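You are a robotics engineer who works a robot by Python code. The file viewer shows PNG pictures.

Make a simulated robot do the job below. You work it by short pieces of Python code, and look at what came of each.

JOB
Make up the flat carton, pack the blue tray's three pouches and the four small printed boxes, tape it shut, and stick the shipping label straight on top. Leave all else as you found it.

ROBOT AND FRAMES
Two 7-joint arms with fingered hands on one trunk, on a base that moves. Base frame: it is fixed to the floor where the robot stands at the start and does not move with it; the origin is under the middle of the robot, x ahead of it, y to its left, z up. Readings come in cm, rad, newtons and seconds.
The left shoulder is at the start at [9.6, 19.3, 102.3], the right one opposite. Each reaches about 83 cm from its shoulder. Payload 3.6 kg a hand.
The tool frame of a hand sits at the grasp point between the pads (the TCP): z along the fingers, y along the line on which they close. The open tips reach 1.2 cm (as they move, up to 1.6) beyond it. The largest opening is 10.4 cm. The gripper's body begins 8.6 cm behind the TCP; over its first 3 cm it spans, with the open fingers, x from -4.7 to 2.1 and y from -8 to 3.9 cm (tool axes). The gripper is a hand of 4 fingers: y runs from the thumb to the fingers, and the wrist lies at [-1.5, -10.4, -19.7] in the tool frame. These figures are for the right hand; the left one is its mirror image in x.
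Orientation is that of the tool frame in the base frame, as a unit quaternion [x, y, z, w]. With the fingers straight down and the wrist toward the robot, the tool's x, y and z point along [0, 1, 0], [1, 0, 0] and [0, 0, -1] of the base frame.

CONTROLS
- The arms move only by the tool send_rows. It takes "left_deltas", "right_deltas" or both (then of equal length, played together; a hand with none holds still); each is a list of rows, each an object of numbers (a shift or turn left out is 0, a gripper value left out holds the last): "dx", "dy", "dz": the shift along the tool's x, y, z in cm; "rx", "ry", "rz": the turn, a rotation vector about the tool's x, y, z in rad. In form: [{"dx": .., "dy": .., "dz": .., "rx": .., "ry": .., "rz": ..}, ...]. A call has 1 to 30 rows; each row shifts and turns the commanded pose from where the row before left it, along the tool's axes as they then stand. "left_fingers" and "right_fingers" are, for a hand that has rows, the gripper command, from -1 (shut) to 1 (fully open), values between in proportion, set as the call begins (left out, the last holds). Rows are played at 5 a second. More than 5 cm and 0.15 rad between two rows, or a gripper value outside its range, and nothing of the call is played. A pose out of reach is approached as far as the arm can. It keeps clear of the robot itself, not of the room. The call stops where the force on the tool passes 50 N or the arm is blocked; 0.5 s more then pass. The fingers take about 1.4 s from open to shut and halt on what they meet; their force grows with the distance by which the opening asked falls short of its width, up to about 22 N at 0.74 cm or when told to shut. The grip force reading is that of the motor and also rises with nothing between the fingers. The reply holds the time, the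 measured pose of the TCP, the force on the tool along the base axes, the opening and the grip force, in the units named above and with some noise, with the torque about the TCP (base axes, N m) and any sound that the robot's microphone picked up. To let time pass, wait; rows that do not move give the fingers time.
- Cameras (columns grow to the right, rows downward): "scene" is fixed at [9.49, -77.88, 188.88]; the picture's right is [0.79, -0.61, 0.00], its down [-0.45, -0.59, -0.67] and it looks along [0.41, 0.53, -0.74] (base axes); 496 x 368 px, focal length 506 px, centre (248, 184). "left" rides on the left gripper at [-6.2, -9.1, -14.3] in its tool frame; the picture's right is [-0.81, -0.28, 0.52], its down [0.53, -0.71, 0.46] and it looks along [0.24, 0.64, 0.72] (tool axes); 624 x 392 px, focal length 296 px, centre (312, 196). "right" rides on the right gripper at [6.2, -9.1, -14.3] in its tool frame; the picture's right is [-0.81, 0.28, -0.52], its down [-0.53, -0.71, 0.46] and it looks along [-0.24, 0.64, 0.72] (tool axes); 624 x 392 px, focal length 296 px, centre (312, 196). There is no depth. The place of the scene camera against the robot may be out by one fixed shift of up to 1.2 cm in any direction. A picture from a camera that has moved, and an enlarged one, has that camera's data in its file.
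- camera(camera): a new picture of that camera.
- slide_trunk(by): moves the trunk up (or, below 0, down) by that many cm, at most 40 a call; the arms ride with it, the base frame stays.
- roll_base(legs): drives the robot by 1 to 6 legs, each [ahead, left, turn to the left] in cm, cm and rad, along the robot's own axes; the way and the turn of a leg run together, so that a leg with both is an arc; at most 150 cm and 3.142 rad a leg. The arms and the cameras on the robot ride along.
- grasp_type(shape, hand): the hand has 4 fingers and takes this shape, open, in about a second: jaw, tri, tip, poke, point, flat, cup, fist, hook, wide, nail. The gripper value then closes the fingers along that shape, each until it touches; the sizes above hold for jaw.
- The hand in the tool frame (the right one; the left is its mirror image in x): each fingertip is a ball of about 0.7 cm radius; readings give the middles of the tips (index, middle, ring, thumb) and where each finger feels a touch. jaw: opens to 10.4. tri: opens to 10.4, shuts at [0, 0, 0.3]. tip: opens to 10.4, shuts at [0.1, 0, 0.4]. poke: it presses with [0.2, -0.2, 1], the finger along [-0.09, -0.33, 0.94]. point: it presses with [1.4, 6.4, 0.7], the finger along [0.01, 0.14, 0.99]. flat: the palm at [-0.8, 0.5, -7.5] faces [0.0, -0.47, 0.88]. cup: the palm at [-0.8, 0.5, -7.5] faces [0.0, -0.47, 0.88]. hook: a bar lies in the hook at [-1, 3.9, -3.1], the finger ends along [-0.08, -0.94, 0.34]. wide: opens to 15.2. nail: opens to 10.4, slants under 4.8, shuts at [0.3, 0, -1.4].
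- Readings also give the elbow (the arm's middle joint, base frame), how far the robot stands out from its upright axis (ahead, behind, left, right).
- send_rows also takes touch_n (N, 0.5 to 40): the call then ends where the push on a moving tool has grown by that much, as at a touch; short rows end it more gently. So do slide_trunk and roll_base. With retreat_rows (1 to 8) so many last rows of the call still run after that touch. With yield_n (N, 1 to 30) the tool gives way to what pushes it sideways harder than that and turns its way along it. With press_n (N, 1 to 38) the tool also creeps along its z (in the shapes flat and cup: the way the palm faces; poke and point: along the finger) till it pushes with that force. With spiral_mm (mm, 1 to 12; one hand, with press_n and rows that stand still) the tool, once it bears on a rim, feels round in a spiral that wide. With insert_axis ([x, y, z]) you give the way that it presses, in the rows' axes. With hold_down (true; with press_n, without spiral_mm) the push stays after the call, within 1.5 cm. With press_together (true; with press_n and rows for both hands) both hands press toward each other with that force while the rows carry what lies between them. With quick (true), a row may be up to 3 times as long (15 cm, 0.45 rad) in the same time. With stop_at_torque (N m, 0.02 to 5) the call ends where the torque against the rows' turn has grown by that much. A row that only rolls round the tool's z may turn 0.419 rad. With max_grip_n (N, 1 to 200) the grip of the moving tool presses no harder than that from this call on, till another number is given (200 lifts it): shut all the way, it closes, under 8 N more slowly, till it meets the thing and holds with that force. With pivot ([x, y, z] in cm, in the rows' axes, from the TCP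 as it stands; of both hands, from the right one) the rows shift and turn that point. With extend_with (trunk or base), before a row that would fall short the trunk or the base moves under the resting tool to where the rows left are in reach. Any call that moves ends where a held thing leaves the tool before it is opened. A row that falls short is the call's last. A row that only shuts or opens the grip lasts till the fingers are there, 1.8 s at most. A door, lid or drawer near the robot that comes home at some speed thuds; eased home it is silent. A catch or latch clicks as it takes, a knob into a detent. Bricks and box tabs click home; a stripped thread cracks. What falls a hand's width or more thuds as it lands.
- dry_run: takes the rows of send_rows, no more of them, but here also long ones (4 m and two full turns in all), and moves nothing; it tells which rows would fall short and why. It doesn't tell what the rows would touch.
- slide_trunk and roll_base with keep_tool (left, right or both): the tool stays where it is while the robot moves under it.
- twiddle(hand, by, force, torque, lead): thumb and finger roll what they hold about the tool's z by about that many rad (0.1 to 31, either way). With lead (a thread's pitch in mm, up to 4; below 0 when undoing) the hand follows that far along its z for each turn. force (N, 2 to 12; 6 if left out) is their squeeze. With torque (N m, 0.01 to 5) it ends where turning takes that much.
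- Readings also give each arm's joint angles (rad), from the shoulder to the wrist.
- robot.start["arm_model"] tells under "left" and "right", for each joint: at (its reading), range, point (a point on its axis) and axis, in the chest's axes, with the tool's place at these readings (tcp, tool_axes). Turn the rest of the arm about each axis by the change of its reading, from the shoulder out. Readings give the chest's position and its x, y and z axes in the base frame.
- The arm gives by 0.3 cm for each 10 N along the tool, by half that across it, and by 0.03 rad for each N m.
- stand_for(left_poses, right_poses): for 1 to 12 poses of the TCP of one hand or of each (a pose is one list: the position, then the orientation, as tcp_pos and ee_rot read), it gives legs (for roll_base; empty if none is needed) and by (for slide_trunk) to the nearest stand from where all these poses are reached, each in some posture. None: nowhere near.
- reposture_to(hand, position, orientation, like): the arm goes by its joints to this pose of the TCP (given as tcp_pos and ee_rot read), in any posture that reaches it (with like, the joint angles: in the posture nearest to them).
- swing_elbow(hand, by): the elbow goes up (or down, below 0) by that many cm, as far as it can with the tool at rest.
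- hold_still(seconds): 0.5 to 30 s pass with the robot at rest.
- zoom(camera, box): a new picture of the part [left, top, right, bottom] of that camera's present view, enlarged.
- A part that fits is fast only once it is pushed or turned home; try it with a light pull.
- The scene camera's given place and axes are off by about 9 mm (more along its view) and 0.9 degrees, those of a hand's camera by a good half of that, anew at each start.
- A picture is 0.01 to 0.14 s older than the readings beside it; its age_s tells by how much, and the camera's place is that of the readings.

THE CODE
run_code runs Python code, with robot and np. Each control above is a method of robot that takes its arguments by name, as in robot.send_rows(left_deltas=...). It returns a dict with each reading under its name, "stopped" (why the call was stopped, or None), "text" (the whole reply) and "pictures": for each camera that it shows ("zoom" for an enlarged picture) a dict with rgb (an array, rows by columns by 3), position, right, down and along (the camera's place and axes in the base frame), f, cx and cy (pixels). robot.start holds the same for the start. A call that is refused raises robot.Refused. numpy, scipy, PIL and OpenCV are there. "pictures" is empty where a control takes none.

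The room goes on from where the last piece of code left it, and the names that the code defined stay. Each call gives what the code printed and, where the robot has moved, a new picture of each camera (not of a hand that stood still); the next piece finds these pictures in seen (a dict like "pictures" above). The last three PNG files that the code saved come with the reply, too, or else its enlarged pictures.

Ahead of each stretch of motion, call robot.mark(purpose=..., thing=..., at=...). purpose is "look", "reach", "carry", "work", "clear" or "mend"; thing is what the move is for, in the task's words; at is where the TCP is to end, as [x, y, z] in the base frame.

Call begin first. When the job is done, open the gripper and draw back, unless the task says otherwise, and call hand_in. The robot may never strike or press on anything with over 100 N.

Request:
begin()

```text
The code runs in /workdir/runs/start0.
clock: 0.0
left_tcp_pos: [54.92, 2.33, 109.25]
left_ee_rot: [0.707, 0.707, -0.001, -0.001]
left_force: [1.0, -0.5, 0.0]
left_moment: [-0.01, 0.0, 0.04]
left_finger_gap: 10.39
left_grasp_force: 0.0
left_shape: jaw
left_fingertips: [[-0.54, 5.77, 0.3], [1.19, 5.92, 0.41], [2.81, 5.99, 0.04], [0.0, -5.89, 0.24]]
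left_joint angles: [2.443, 0.29, -0.969, 1.574, 1.133, -2.011, 1.063]
left_elbow: [38.99, 26.15, 110.93]
right_tcp_pos: [37.34, -46.74, 99.56]
right_ee_rot: [0.707, 0.707, -0.001, 0.0]
right_force: [-0.1, -0.5, 0.9]
right_moment: [-0.03, -0.03, -0.01]
right_finger_gap: 10.38
right_grasp_force: 0.0
right_shape: jaw
right_fingertips: [[0.53, 5.89, 0.28], [-1.09, 5.88, 0.41], [-2.79, 5.87, -0.05], [0.0, -5.91, 0.2]]
right_joint angles: [1.098, 2.56, -0.712, 1.981, -0.475, 0.675, 2.674]
right_elbow: [0.7, -38.14, 125.89]
trunk travel left (down, up): [-25.0, 28.6]
robot x, y, heading: [-0.22, -0.18, 0.008]
stands out: [62.5, 29.2, 33.3, 54.5]
chest position: [7.93, -0.06, 103.52]
chest axes: [[0.8012, 0.0, -0.5984], [0.0, 1.0, 0.0], [0.5984, 0.0, 0.8012]]
at 0 s; pictures: scene, right, left
```

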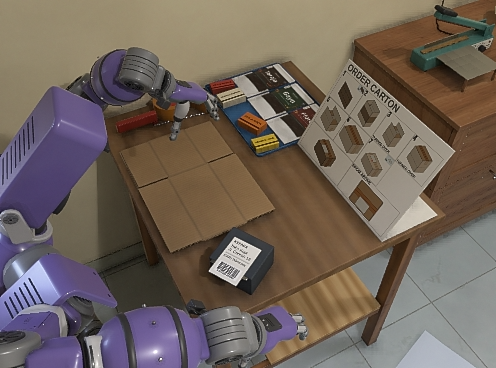

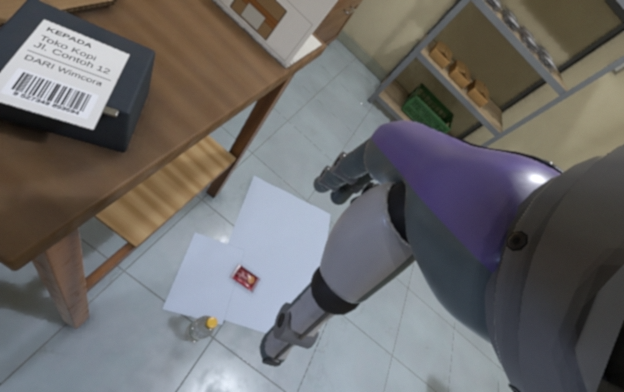

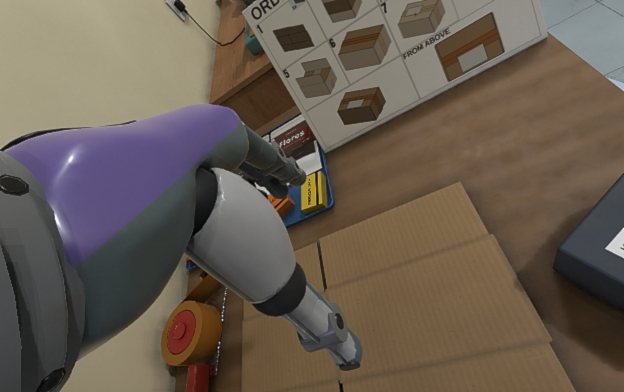

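```python
from PIL import Image
import json
print(robot.start.keys())
for k,v in robot.start['pictures'].items():
    print(k,{a:(b if a!='rgb' else b.shape) for a,b in v.items()})
print(robot.start['arm_model'])
def z(cam,box,name=None):
    r=robot.zoom(camera=cam,box=box)
    p=r['pictures']['zoom']
    if name: Image.fromarray(p['rgb']).save(name)
    return p
p=z('scene',[290,50,460,250],'a.png')
print(p['rgb'].shape)
p=z('scene',[195,50,330,165],'b.png')
p=z('scene',[100,80,290,270],'c.png')
```

```text
dict_keys(['stopped', 'text', 'clock', 'left_tcp_pos', 'left_ee_rot', 'left_force', 'left_moment', 'left_finger_gap', 'left_grasp_force', 'left_shape', 'left_fingertips', 'left_joint angles', 'left_elbow', 'right_tcp_pos', 'right_ee_rot', 'right_force', 'right_moment', 'right_finger_gap', 'right_grasp_force', 'right_shape', 'right_fingertips', 'right_joint angles', 'right_elbow', 'trunk travel left (down, up)', 'robot x, y, heading', 'stands out', 'chest position', 'chest axes', 'pictures', 'arm_model'])
scene {'position': array([  9.49, -77.88, 188.88]), 'right': array([ 0.7941, -0.6078,  0.    ]), 'down': array([-0.4503, -0.5883, -0.6717]), 'along': array([ 0.4083,  0.5334, -0.7408]), 'f': 505.5, 'cx': 248.0, 'cy': 184.0, 'age_s': 0.11, 'rgb': (368, 496, 3)}
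right {'position': array([ 28.3 , -40.52, 114.08]), 'right': array([ 0.2761, -0.81  ,  0.5172]), 'down': array([-0.713 , -0.5335, -0.455 ]), 'along': array([ 0.6446, -0.2432, -0.7248]), 'f': 296.1, 'cx': 312.0, 'cy': 196.0, 'age_s': 0.119, 'rgb': (392, 624, 3)}
left {'position': array([ 45.71,  -3.75, 123.58]), 'right': array([-0.2751, -0.8098, -0.5182]), 'down': array([-0.7125,  0.5336, -0.4557]), 'along': array([ 0.6456,  0.2438, -0.7237]), 'f': 296.1, 'cx': 312.0, 'cy': 196.0, 'age_s': 0.104, 'rgb': (392, 624, 3)}
{'left': {'at': [2.44311, 0.29025, -0.96813, 1.57481, 1.13185, -2.0101, 1.06221], 'range': [[-1.15192, 2.96706], [-0.40143, 2.56563], [-2.56563, 2.56563], [0.03491, 2.51327], [-2.86234, 2.86234], [-2.00713, 2.00713], [-3.00197, 3.00197]], 'point': [[2.0, 12.46, 0.0], [2.0, 19.26, 0.0], [7.77, 21.94, 6.87], [20.4, 25.89, 24.48], [19.57, 19.43, 31.62], [13.99, 3.95, 42.24], [19.27, 3.95, 40.7]], 'axis': [[0.0, -1.0, 0.0], [-0.7658, 0.0, 0.6431], [-0.6162, -0.2863, -0.7337], [0.7352, -0.5431, -0.4056], [0.2848, 0.7905, -0.5422], [-0.2443, -0.487, -0.8385], [-0.9601, -0.0001, 0.2798]], 'slides': [False, False, False, False, False, False, False], 'tcp': [34.16, 2.45, 32.69], 'tool_axes': [[-0.0001, 1.0, -0.0001], [0.8012, 0.0002, 0.5983], [0.5983, 0.0, -0.8012]]}, 'right': {'at': [1.09834, 2.56005, -0.71157, 1.9806, -0.47525, 0.67509, 2.67419], 'range': [[-1.15192, 2.96706], [-0.40143, 2.56563], [-2.56563, 2.56563], [0.03491, 2.51327], [-2.86234, 2.86234], [-2.00713, 2.00713], [-3.00197, 3.00197]], 'point': [[2.0, -12.46, 0.0], [2.0, -19.26, 0.0], [-4.96, -24.4, 3.56], [-19.28, -37.99, 13.35], [-12.15, -42.69, 17.89], [5.59, -48.21, 24.1], [10.87, -48.21, 22.56]], 'axis': [[0.0, -1.0, 0.0], [-0.4551, 0.0, -0.8904], [-0.744, -0.5494, 0.3803], [-0.0732, 0.6328, 0.7709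], [0.9056, -0.2816, 0.3172], [0.126, 0.8927, 0.4327], [0.9601, 0.0, -0.2798]], 'slides': [False, False, False, False, False, False, False], 'tcp': [25.76, -46.71, 14.55], 'tool_axes': [[0.0, 1.0, 0.0001], [0.8012, 0.0, 0.5984], [0.5984, 0.0001, -0.8012]]}}
(368, 496, 3)
at 0 s; pictures: a.png, b.png, c.png
```

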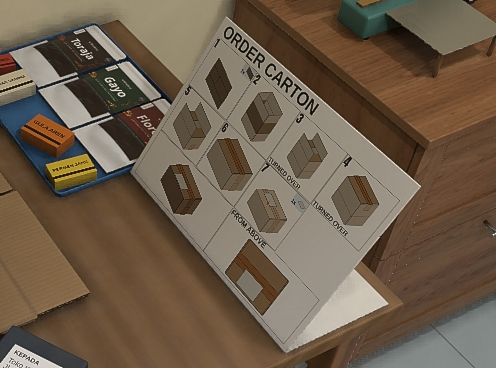

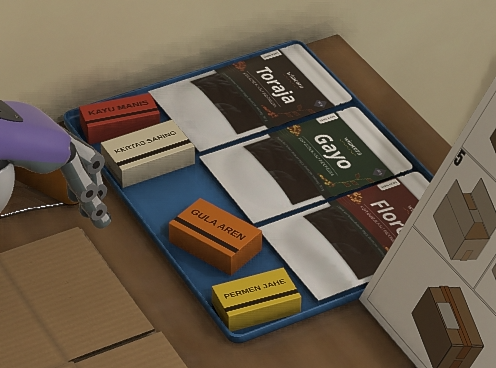

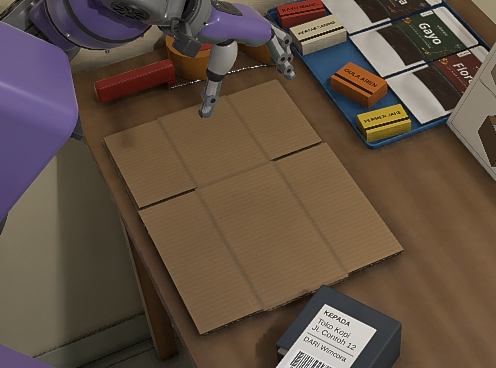

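```python
def zs(cam,box,name,scale=2):
    p=robot.zoom(camera=cam,box=box)['pictures']['zoom']
    im=Image.fromarray(p['rgb']); im=im.resize((im.width*scale,im.height*scale),Image.LANCZOS); im.save(name)
    return p
zs('scene',[320,70,400,130],'a.png')
zs('scene',[365,110,450,180],'b.png')
zs('scene',[305,105,395,175],'c.png')
```

```text
at 0 s; pictures: a.png, b.png, c.png
```

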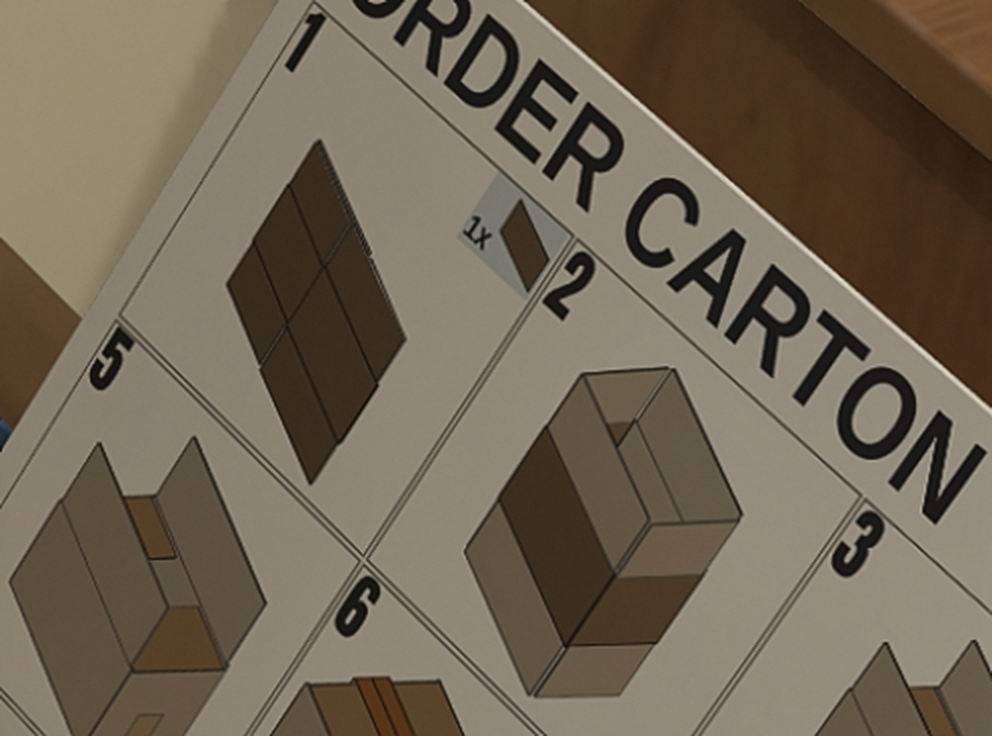

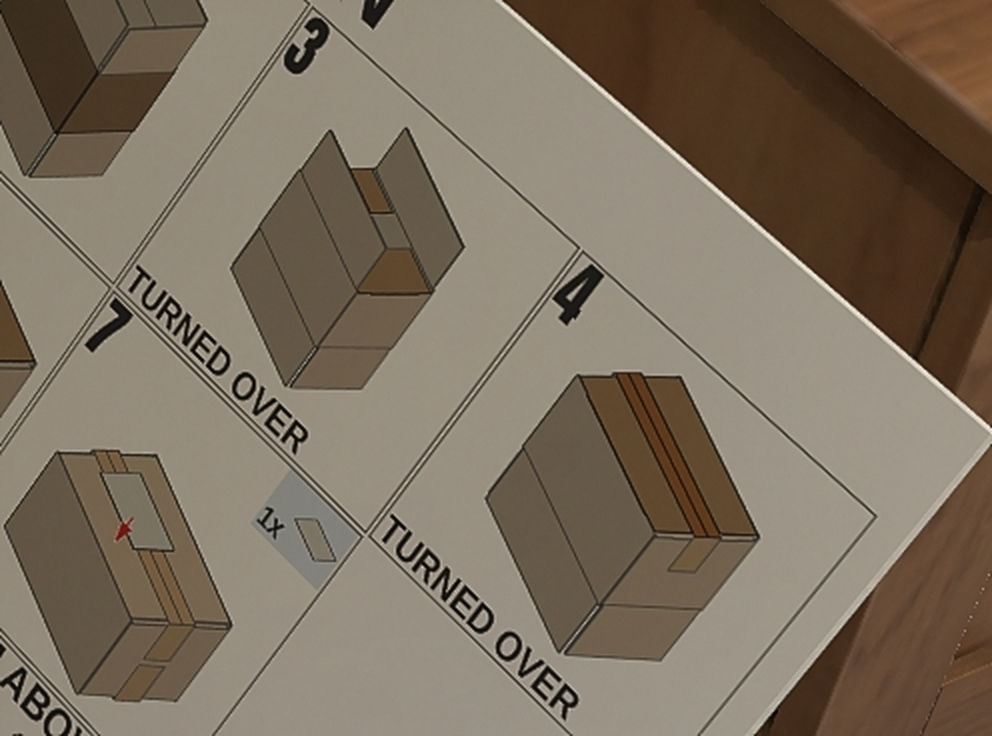

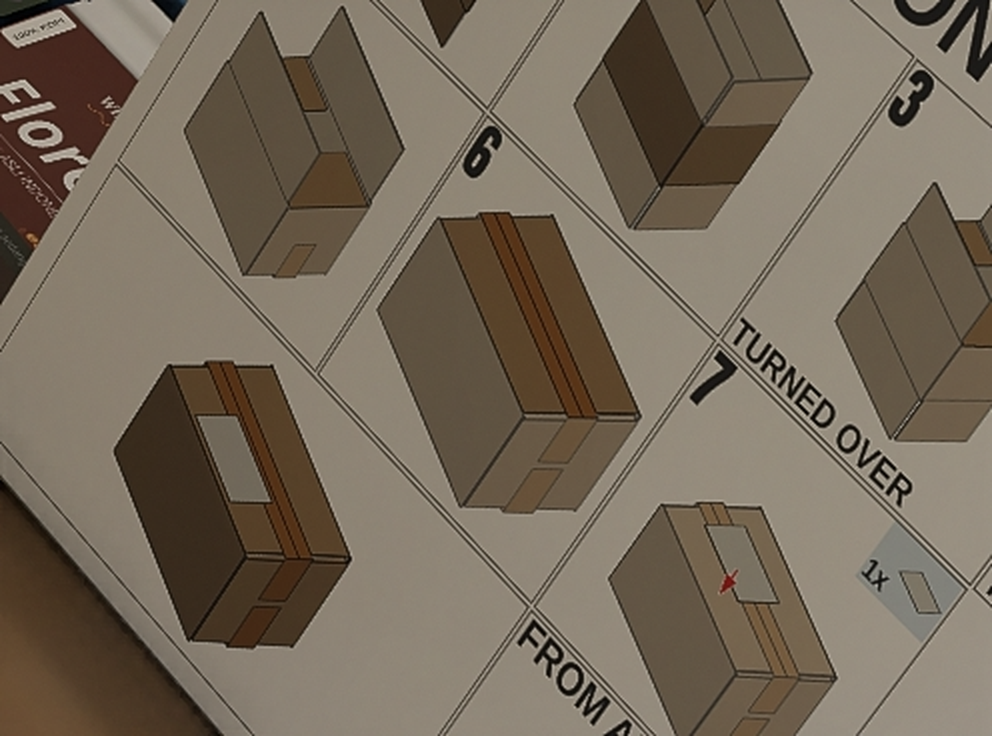

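```python
zs('left',[260,0,420,130],'a.png')
zs('left',[380,0,540,100],'b.png')
zs('left',[130,250,300,392],'c.png')
```

```text
at 0 s; pictures: a.png, b.png, c.png
```

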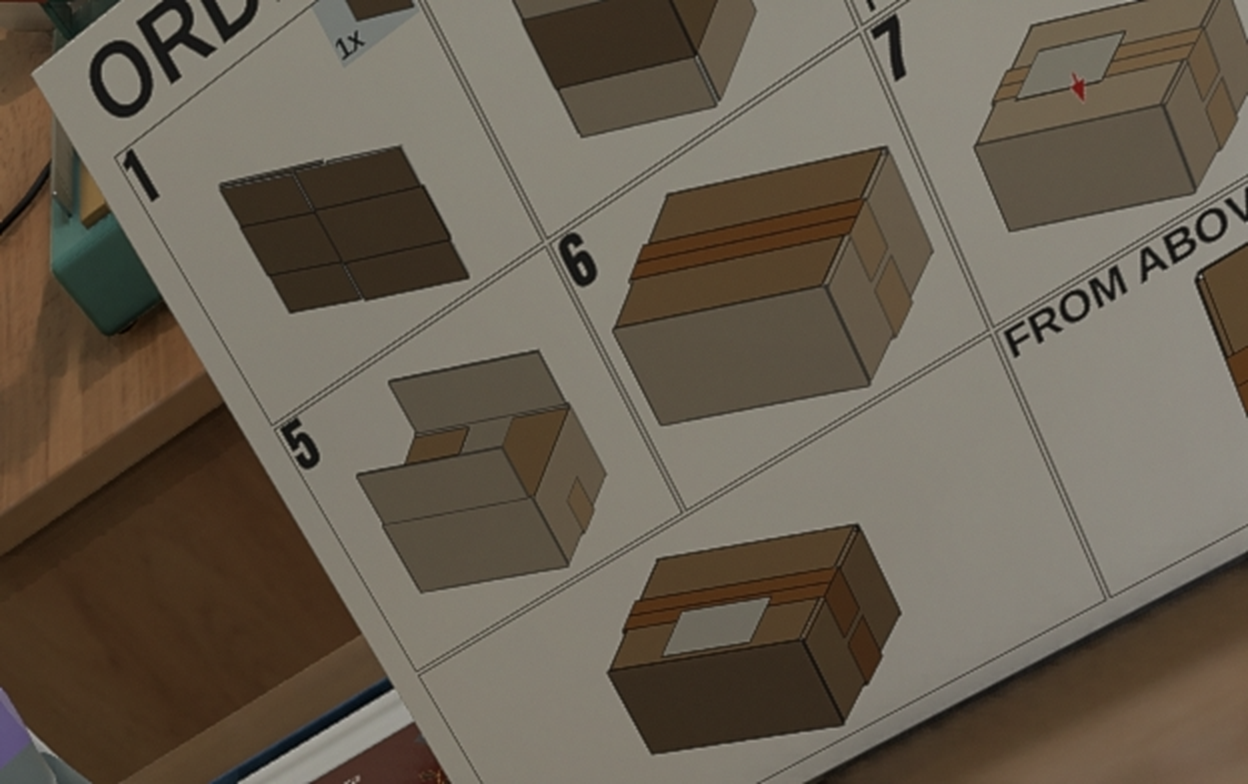

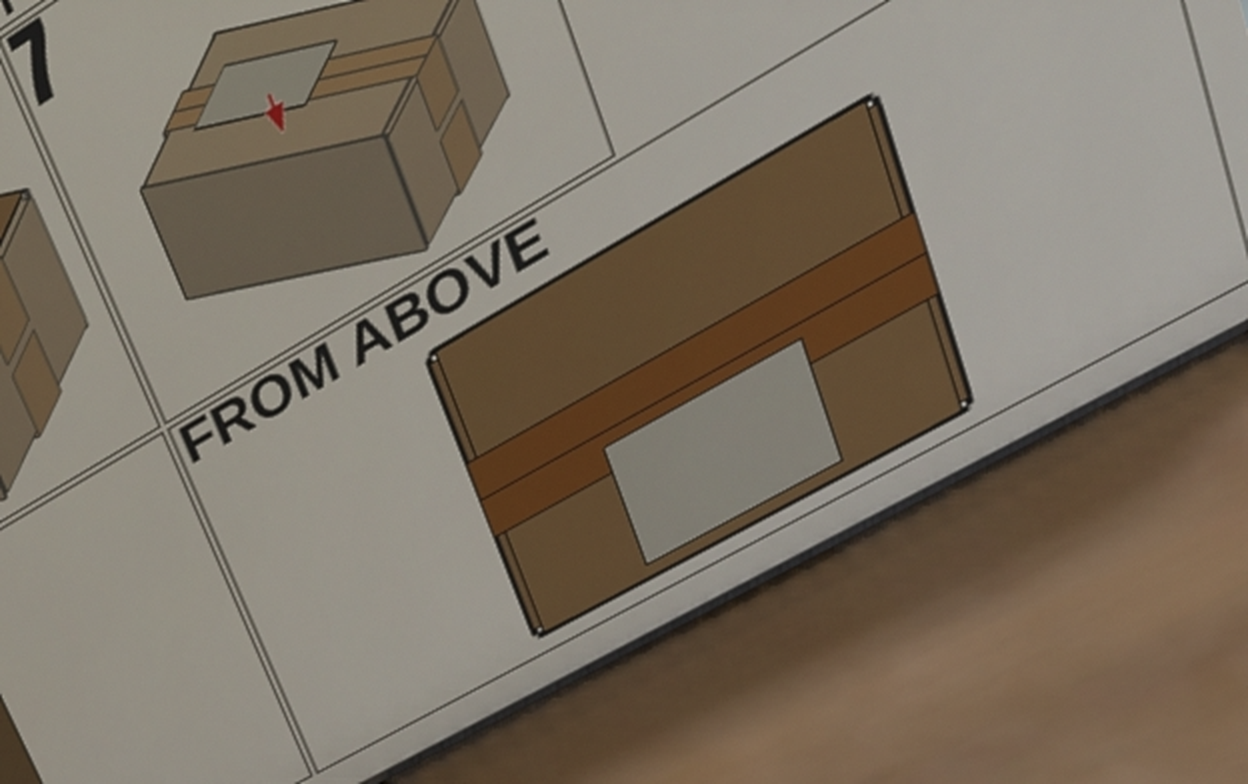

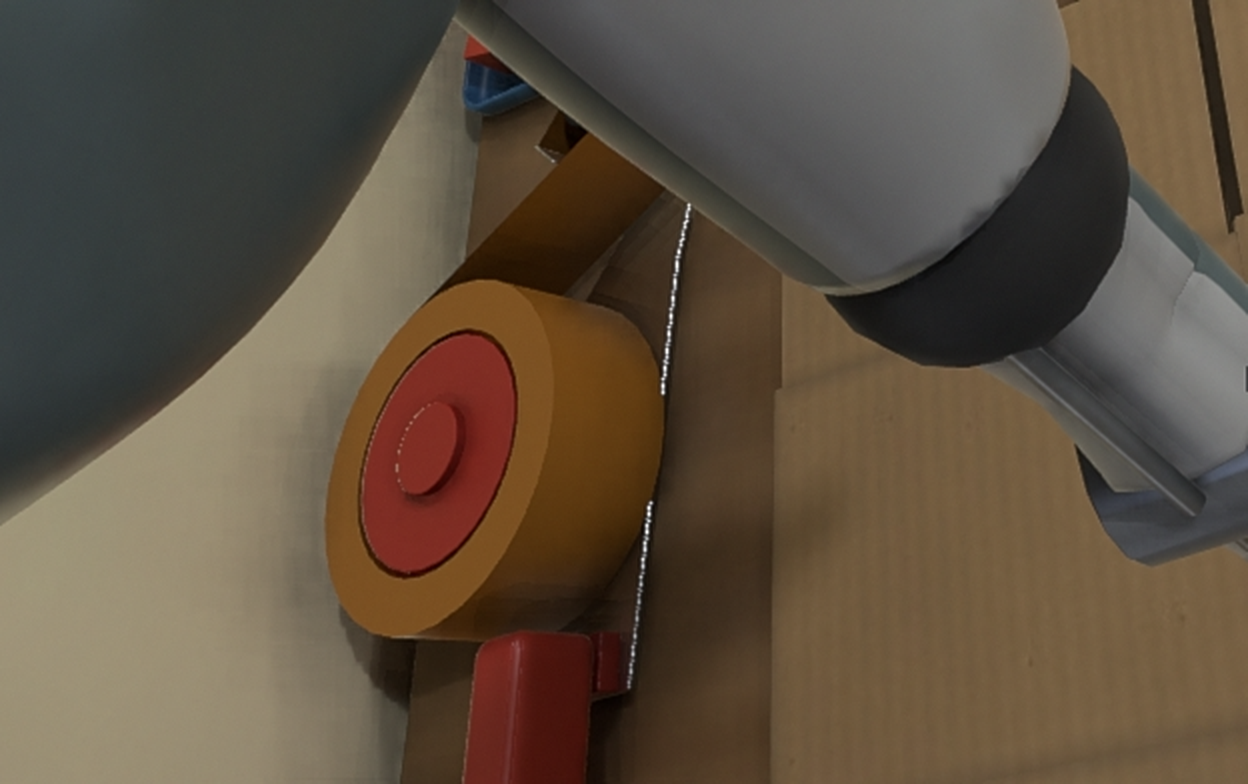

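```python
zs('scene',[110,85,225,150],'a.png')
zs('right',[0,0,200,180],'b.png')
zs('scene',[190,210,290,300],'c.png')
```

```text
at 0 s; pictures: a.png, b.png, c.png
```

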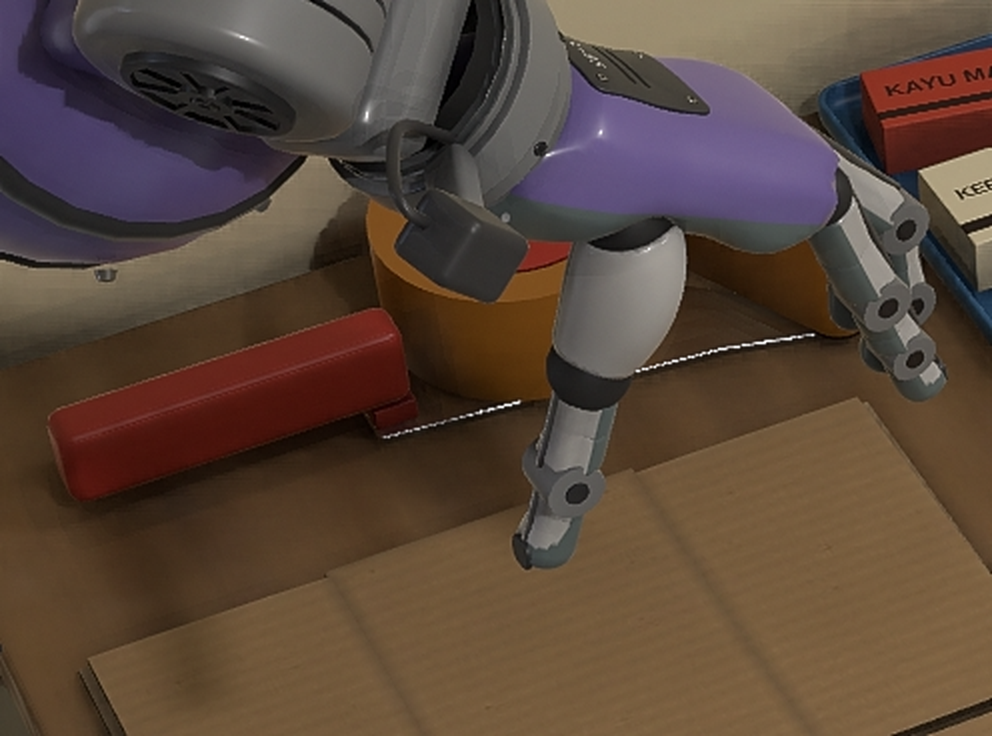

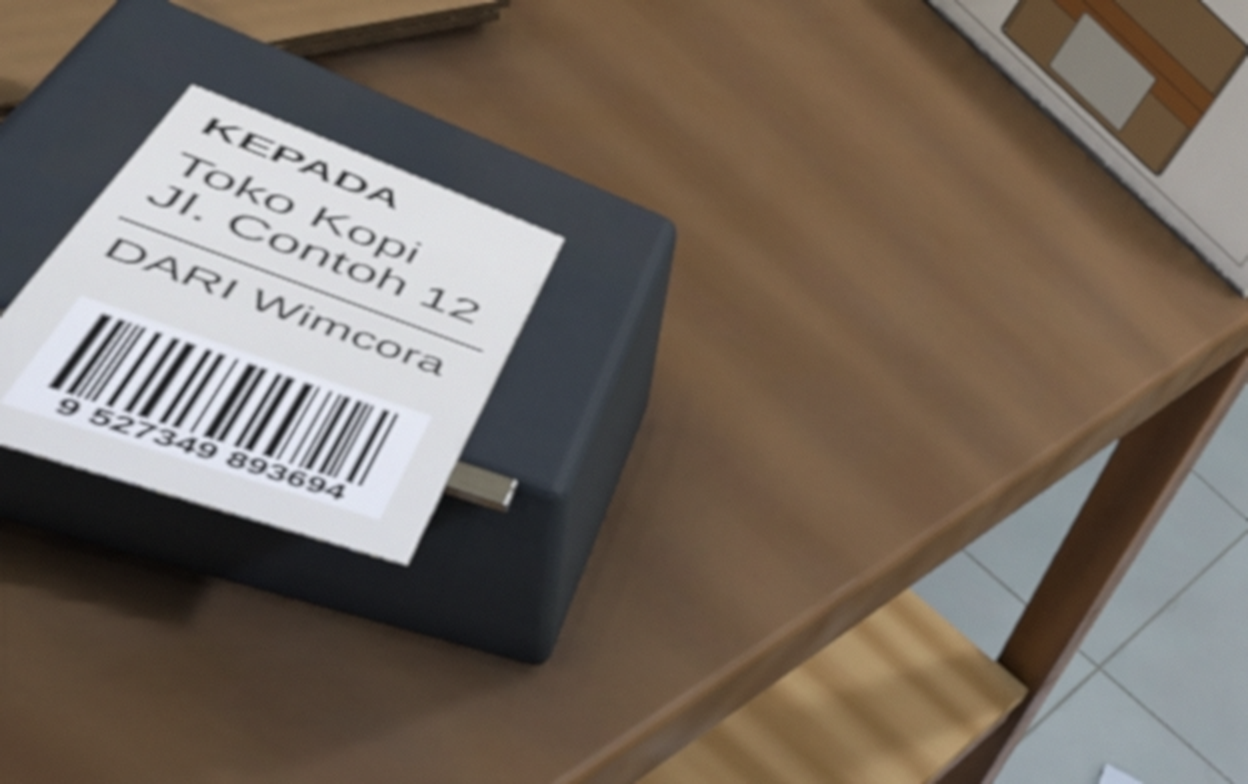

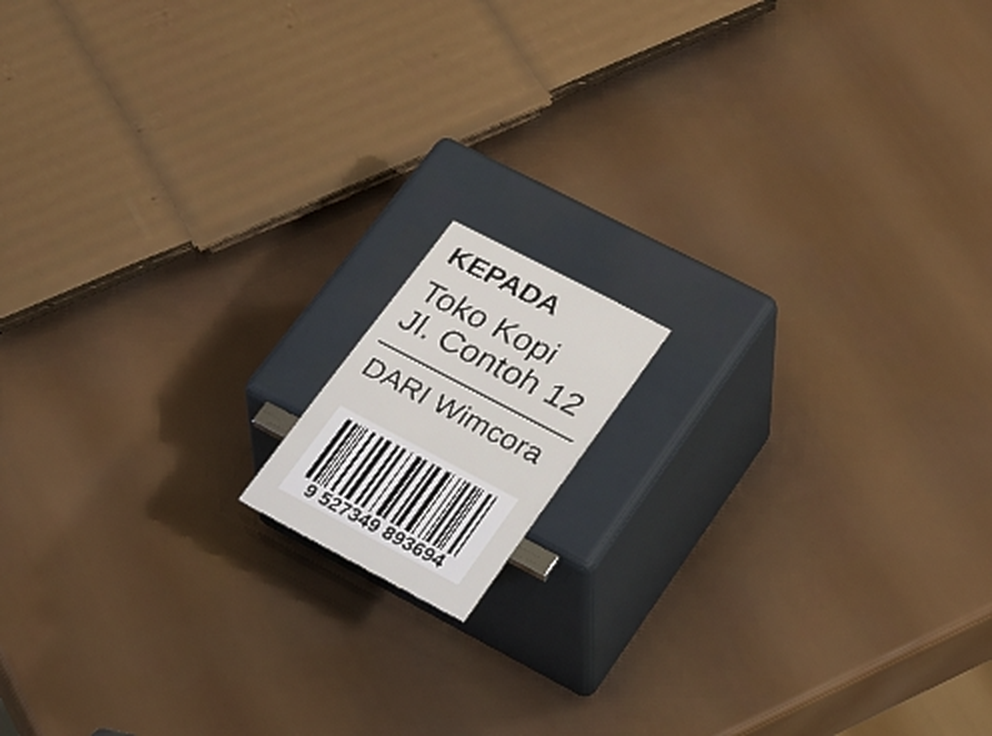

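```python
zs('scene',[110,130,200,260],'a.png')
zs('scene',[160,190,285,265],'b.png')
zs('left',[220,160,624,392],'c.png')
```

```text
at 0 s; pictures: a.png, b.png, c.png
```

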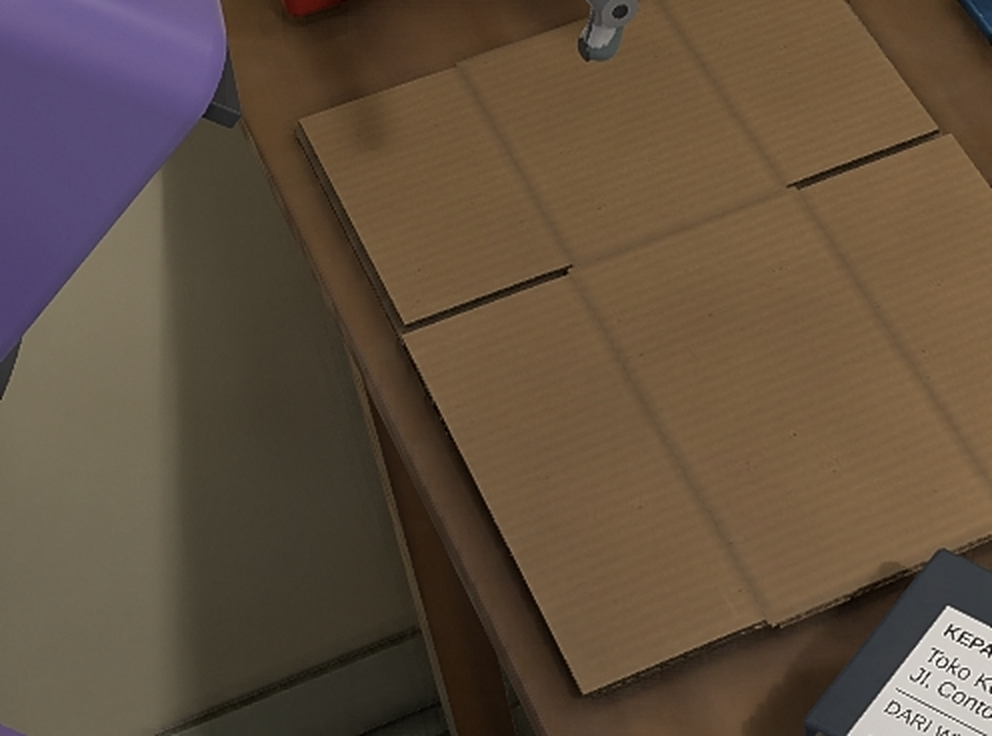

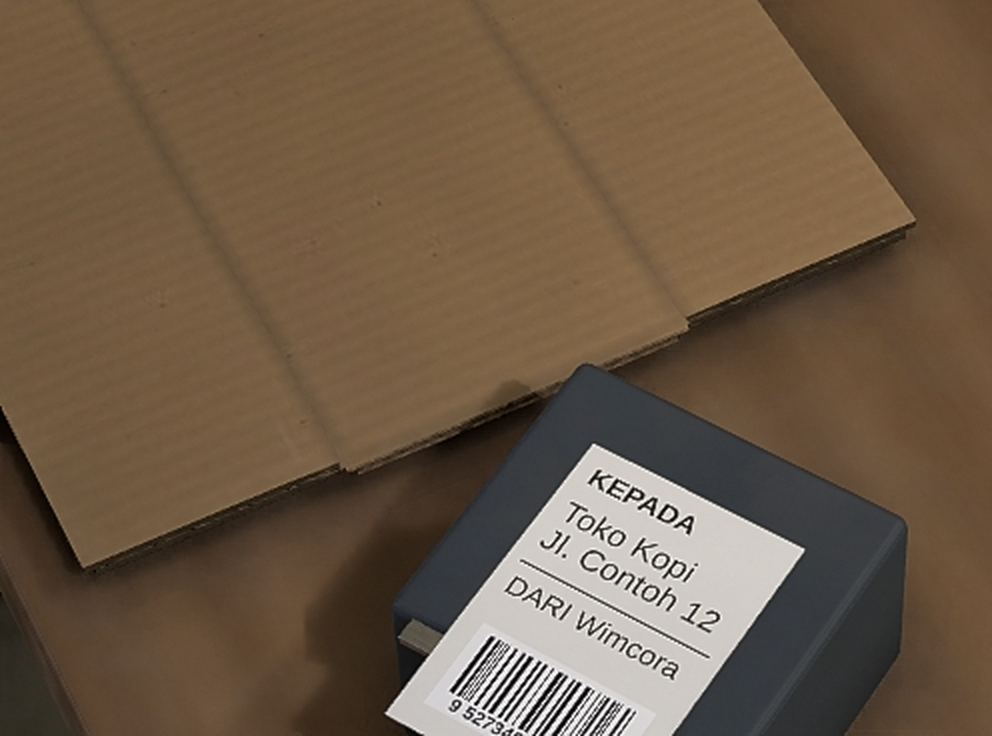

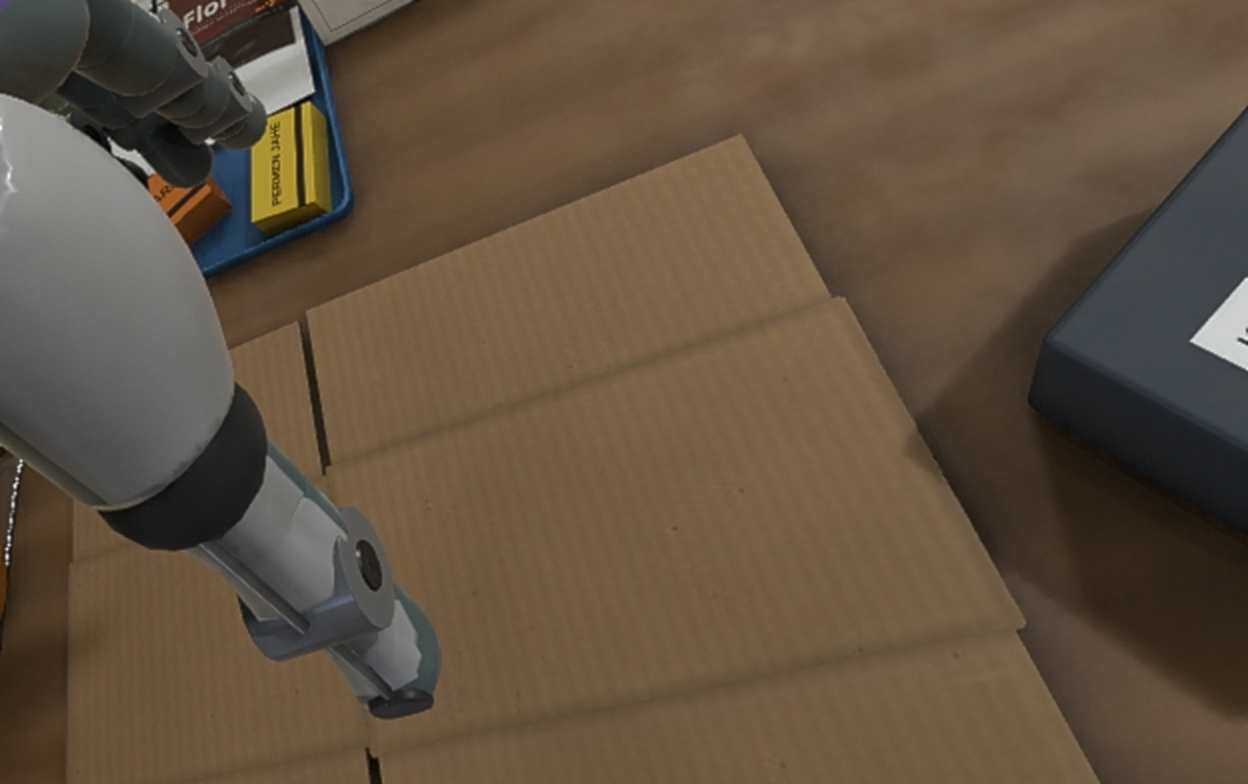

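```python
from scipy.spatial.transform import Rotation as Rot
np.set_printoptions(precision=2,suppress=True,linewidth=150)
def ray(p,u,v):
    d=np.array(p['along'])+(u-p['cx'])/p['f']*np.array(p['right'])+(v-p['cy'])/p['f']*np.array(p['down'])
    return np.array(p['position'],float),d/np.linalg.norm(d)
def onz(p,u,v,zz):
    o,d=ray(p,u,v); return o+d*(zz-o[2])/d[2]
def tri(*obs):
    A=np.zeros((3,3));b=np.zeros(3);rs=[]
    for p,u,v in obs:
        o,d=ray(p,u,v);M=np.eye(3)-np.outer(d,d);A+=M;b+=M@o;rs.append((o,M))
    X=np.linalg.solve(A,b)
    return X,[round(float(np.linalg.norm(M@(X-o))),2) for o,M in rs]
def proj(p,X):
    d=np.array(X,float)-p['position'];zz=d@p['along']
    return np.array([p['cx']+p['f']*(d@p['right'])/zz,p['cy']+p['f']*(d@p['down'])/zz])
def Z(cam,box,name=None,scale=2):
    p=dict(robot.zoom(camera=cam,box=box)['pictures']['zoom'])
    im=Image.fromarray(p['rgb']); im=im.resize((im.width*scale,im.height*scale),Image.LANCZOS)
    if name: im.save(name)
    p['rgb']=np.array(im); p['f']*=scale; p['cx']*=scale; p['cy']*=scale
    return p
sA=Z('scene',[110,130,200,260]); sB=Z('scene',[160,190,285,265]); lC=Z('left',[220,160,624,392])
sT=Z('scene',[110,85,225,150]); sP=Z('scene',[190,210,290,300]); rP=Z('right',[0,0,200,180])
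print({k:v for k,v in sA.items() if k!='rgb'})
print('far right corner',tri((sB,915,223),(lC,742,134)))
print('far crease right',tri((sB,688,324),(lC,845,297)))
print('near crease right',tri((sB,345,468),(lC,1024,626)))
print('far slot end',tri((sA,795,186),(lC,325,472)))
print('far slot outer',tri((sA,948,135),(lC,306,312)))
print('near slot end',tri((sA,570,268),(lC,369,750)))
print('left far crease',tri((sT,633,469),(lC,70,563)))
print('label',tri((sP,453,221),(rP,192,85)),tri((sP,671,330),(rP,565,238)),tri((sP,466,622),(rP,409,564)))
print('carton far right with right cam',tri((sP,775,3),(rP,508,2)))
```

```text
{'position': array([  9.49, -77.88, 188.88]), 'right': array([ 0.79, -0.61,  0.  ]), 'down': array([-0.45, -0.59, -0.67]), 'along': array([ 0.41,  0.53, -0.74]), 'f': 2862.2, 'cx': 1022.6, 'cy': 305.8, 'age_s': 0.11}
far right corner (array([ 69.57, -12.07,  80.86]), [0.24, 0.24])
far crease right (array([ 60.5 , -10.85,  80.84]), [0.14, 0.14])
near crease right (array([47.98, -8.46, 80.34]), [0.1, 0.1])
far slot end (array([65.22, 14.68, 80.13]), [0.17, 0.17])
far slot outer (array([73.53, 12.07, 81.26]), [0.34, 0.34])
near slot end (array([52.87, 17.4 , 79.32]), [0.21, 0.21])
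left far crease (array([67.92, 32.37, 79.87]), [0.36, 0.36])
label (array([ 52.16, -16.88,  87.22]), [0.1, 0.1]) (array([ 54.98, -23.82,  87.04]), [0.0, 0.0]) (array([ 44.03, -28.26,  87.75]), [0.14, 0.14])
carton far right with right cam (array([ 68.78, -12.44,  80.88]), [0.15, 0.15])
at 0 s; pictures: 020_zoom.png, 021_zoom.png, 022_zoom.png
```

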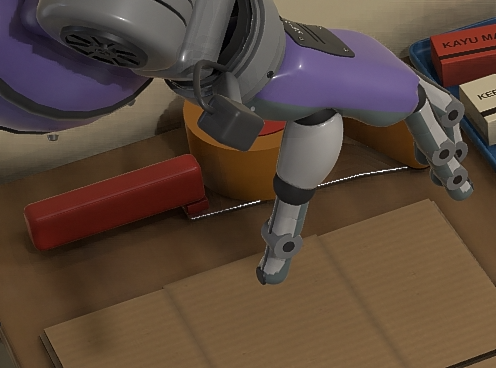

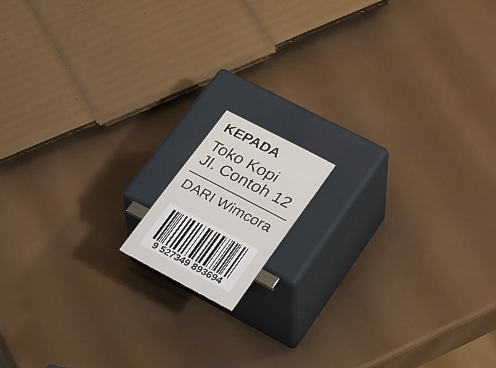

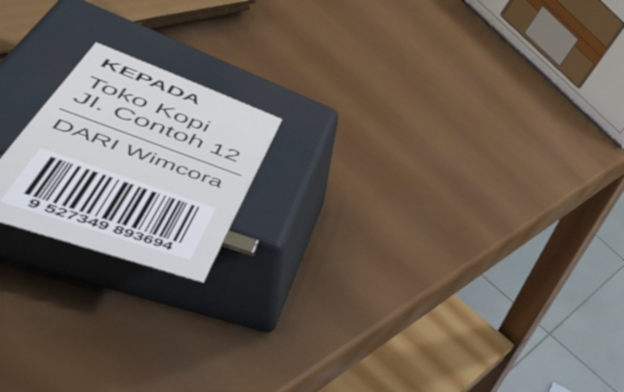

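```python
import cv2
def mosaic(cam='scene',box=None,s=4):
    base=robot.camera(camera=cam)['pictures'][cam]
    H,W=base['rgb'].shape[:2]
    if box is None: box=[0,0,W,H]
    out=np.array(Image.fromarray(base['rgb']).resize((W*s,H*s),Image.BICUBIC))
    tw,th=W//s,H//s
    for x in range(box[0],box[2],tw):
        for y in range(box[1],box[3],th):
            x0=min(x,W-tw);y0=min(y,H-th)
            p=robot.zoom(camera=cam,box=[x0,y0,x0+tw,y0+th])['pictures']['zoom']
            k=p['f']/base['f']
            ox=int(round(base['cx']*s-p['cx']*s/k)); oy=int(round(base['cy']*s-p['cy']*s/k))
            im=p['rgb']
            h=min(im.shape[0],H*s-oy); w=min(im.shape[1],W*s-ox)
            out[oy:oy+h,ox:ox+w]=im[:h,:w]
    q=dict(base);q['rgb']=out;q['f']=base['f']*s;q['cx']=base['cx']*s;q['cy']=base['cy']*s
    return q
def topview(p,zz,xr,yr,ppc=10,name=None,grid=5):
    xs=np.arange(xr[1],xr[0],-1/ppc); ys=np.arange(yr[1],yr[0],-1/ppc)
    X,Y=np.meshgrid(xs,ys,indexing='ij')
    D=np.stack([X,Y,np.full_like(X,zz)],-1)-p['position']
    w=D@p['along']
    U=p['cx']+p['f']*(D@p['right'])/w; V=p['cy']+p['f']*(D@p['down'])/w
    U[w<0]=-10
    im=cv2.remap(np.ascontiguousarray(p['rgb']),(U-0.5).astype(np.float32),(V-0.5).astype(np.float32),cv2.INTER_LINEAR)
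    if grid:
        ov=im.copy()
        for x in range(int(np.ceil(xr[0]/grid)*grid),int(xr[1])+1,grid):
            r=int(round((xr[1]-x)*ppc)); cv2.line(ov,(0,r),(im.shape[1],r),(0,255,255),1); cv2.putText(im,str(x),(2,r-2),0,0.45,(255,255,0),1);cv2.putText(ov,str(x),(2,r-2),0,0.45,(255,255,0),1)
        for y in range(int(np.ceil(yr[0]/grid)*grid),int(yr[1])+1,grid):
            c=int(round((yr[1]-y)*ppc)); cv2.line(ov,(c,0),(c,im.shape[0]),(0,255,255),1); cv2.putText(im,str(y),(c+2,12),0,0.45,(255,255,0),1);cv2.putText(ov,str(y),(c+2,12),0,0.45,(255,255,0),1)
        im=cv2.addWeighted(im,0.75,ov,0.25,0)
    if name: Image.fromarray(im).save(name)
    return im
S0=mosaic('scene',[0,0,496,368])
Image.fromarray(S0['rgb']).save('a.png')
topview(S0,80,(25,125),(-55,60),10,'b.png');
L0=mosaic('left'); R0=mosaic('right')
topview(L0,80,(25,125),(-55,60),10,'c.png');
```

```text
at 0 s; pictures: a.png, b.png, c.png
```

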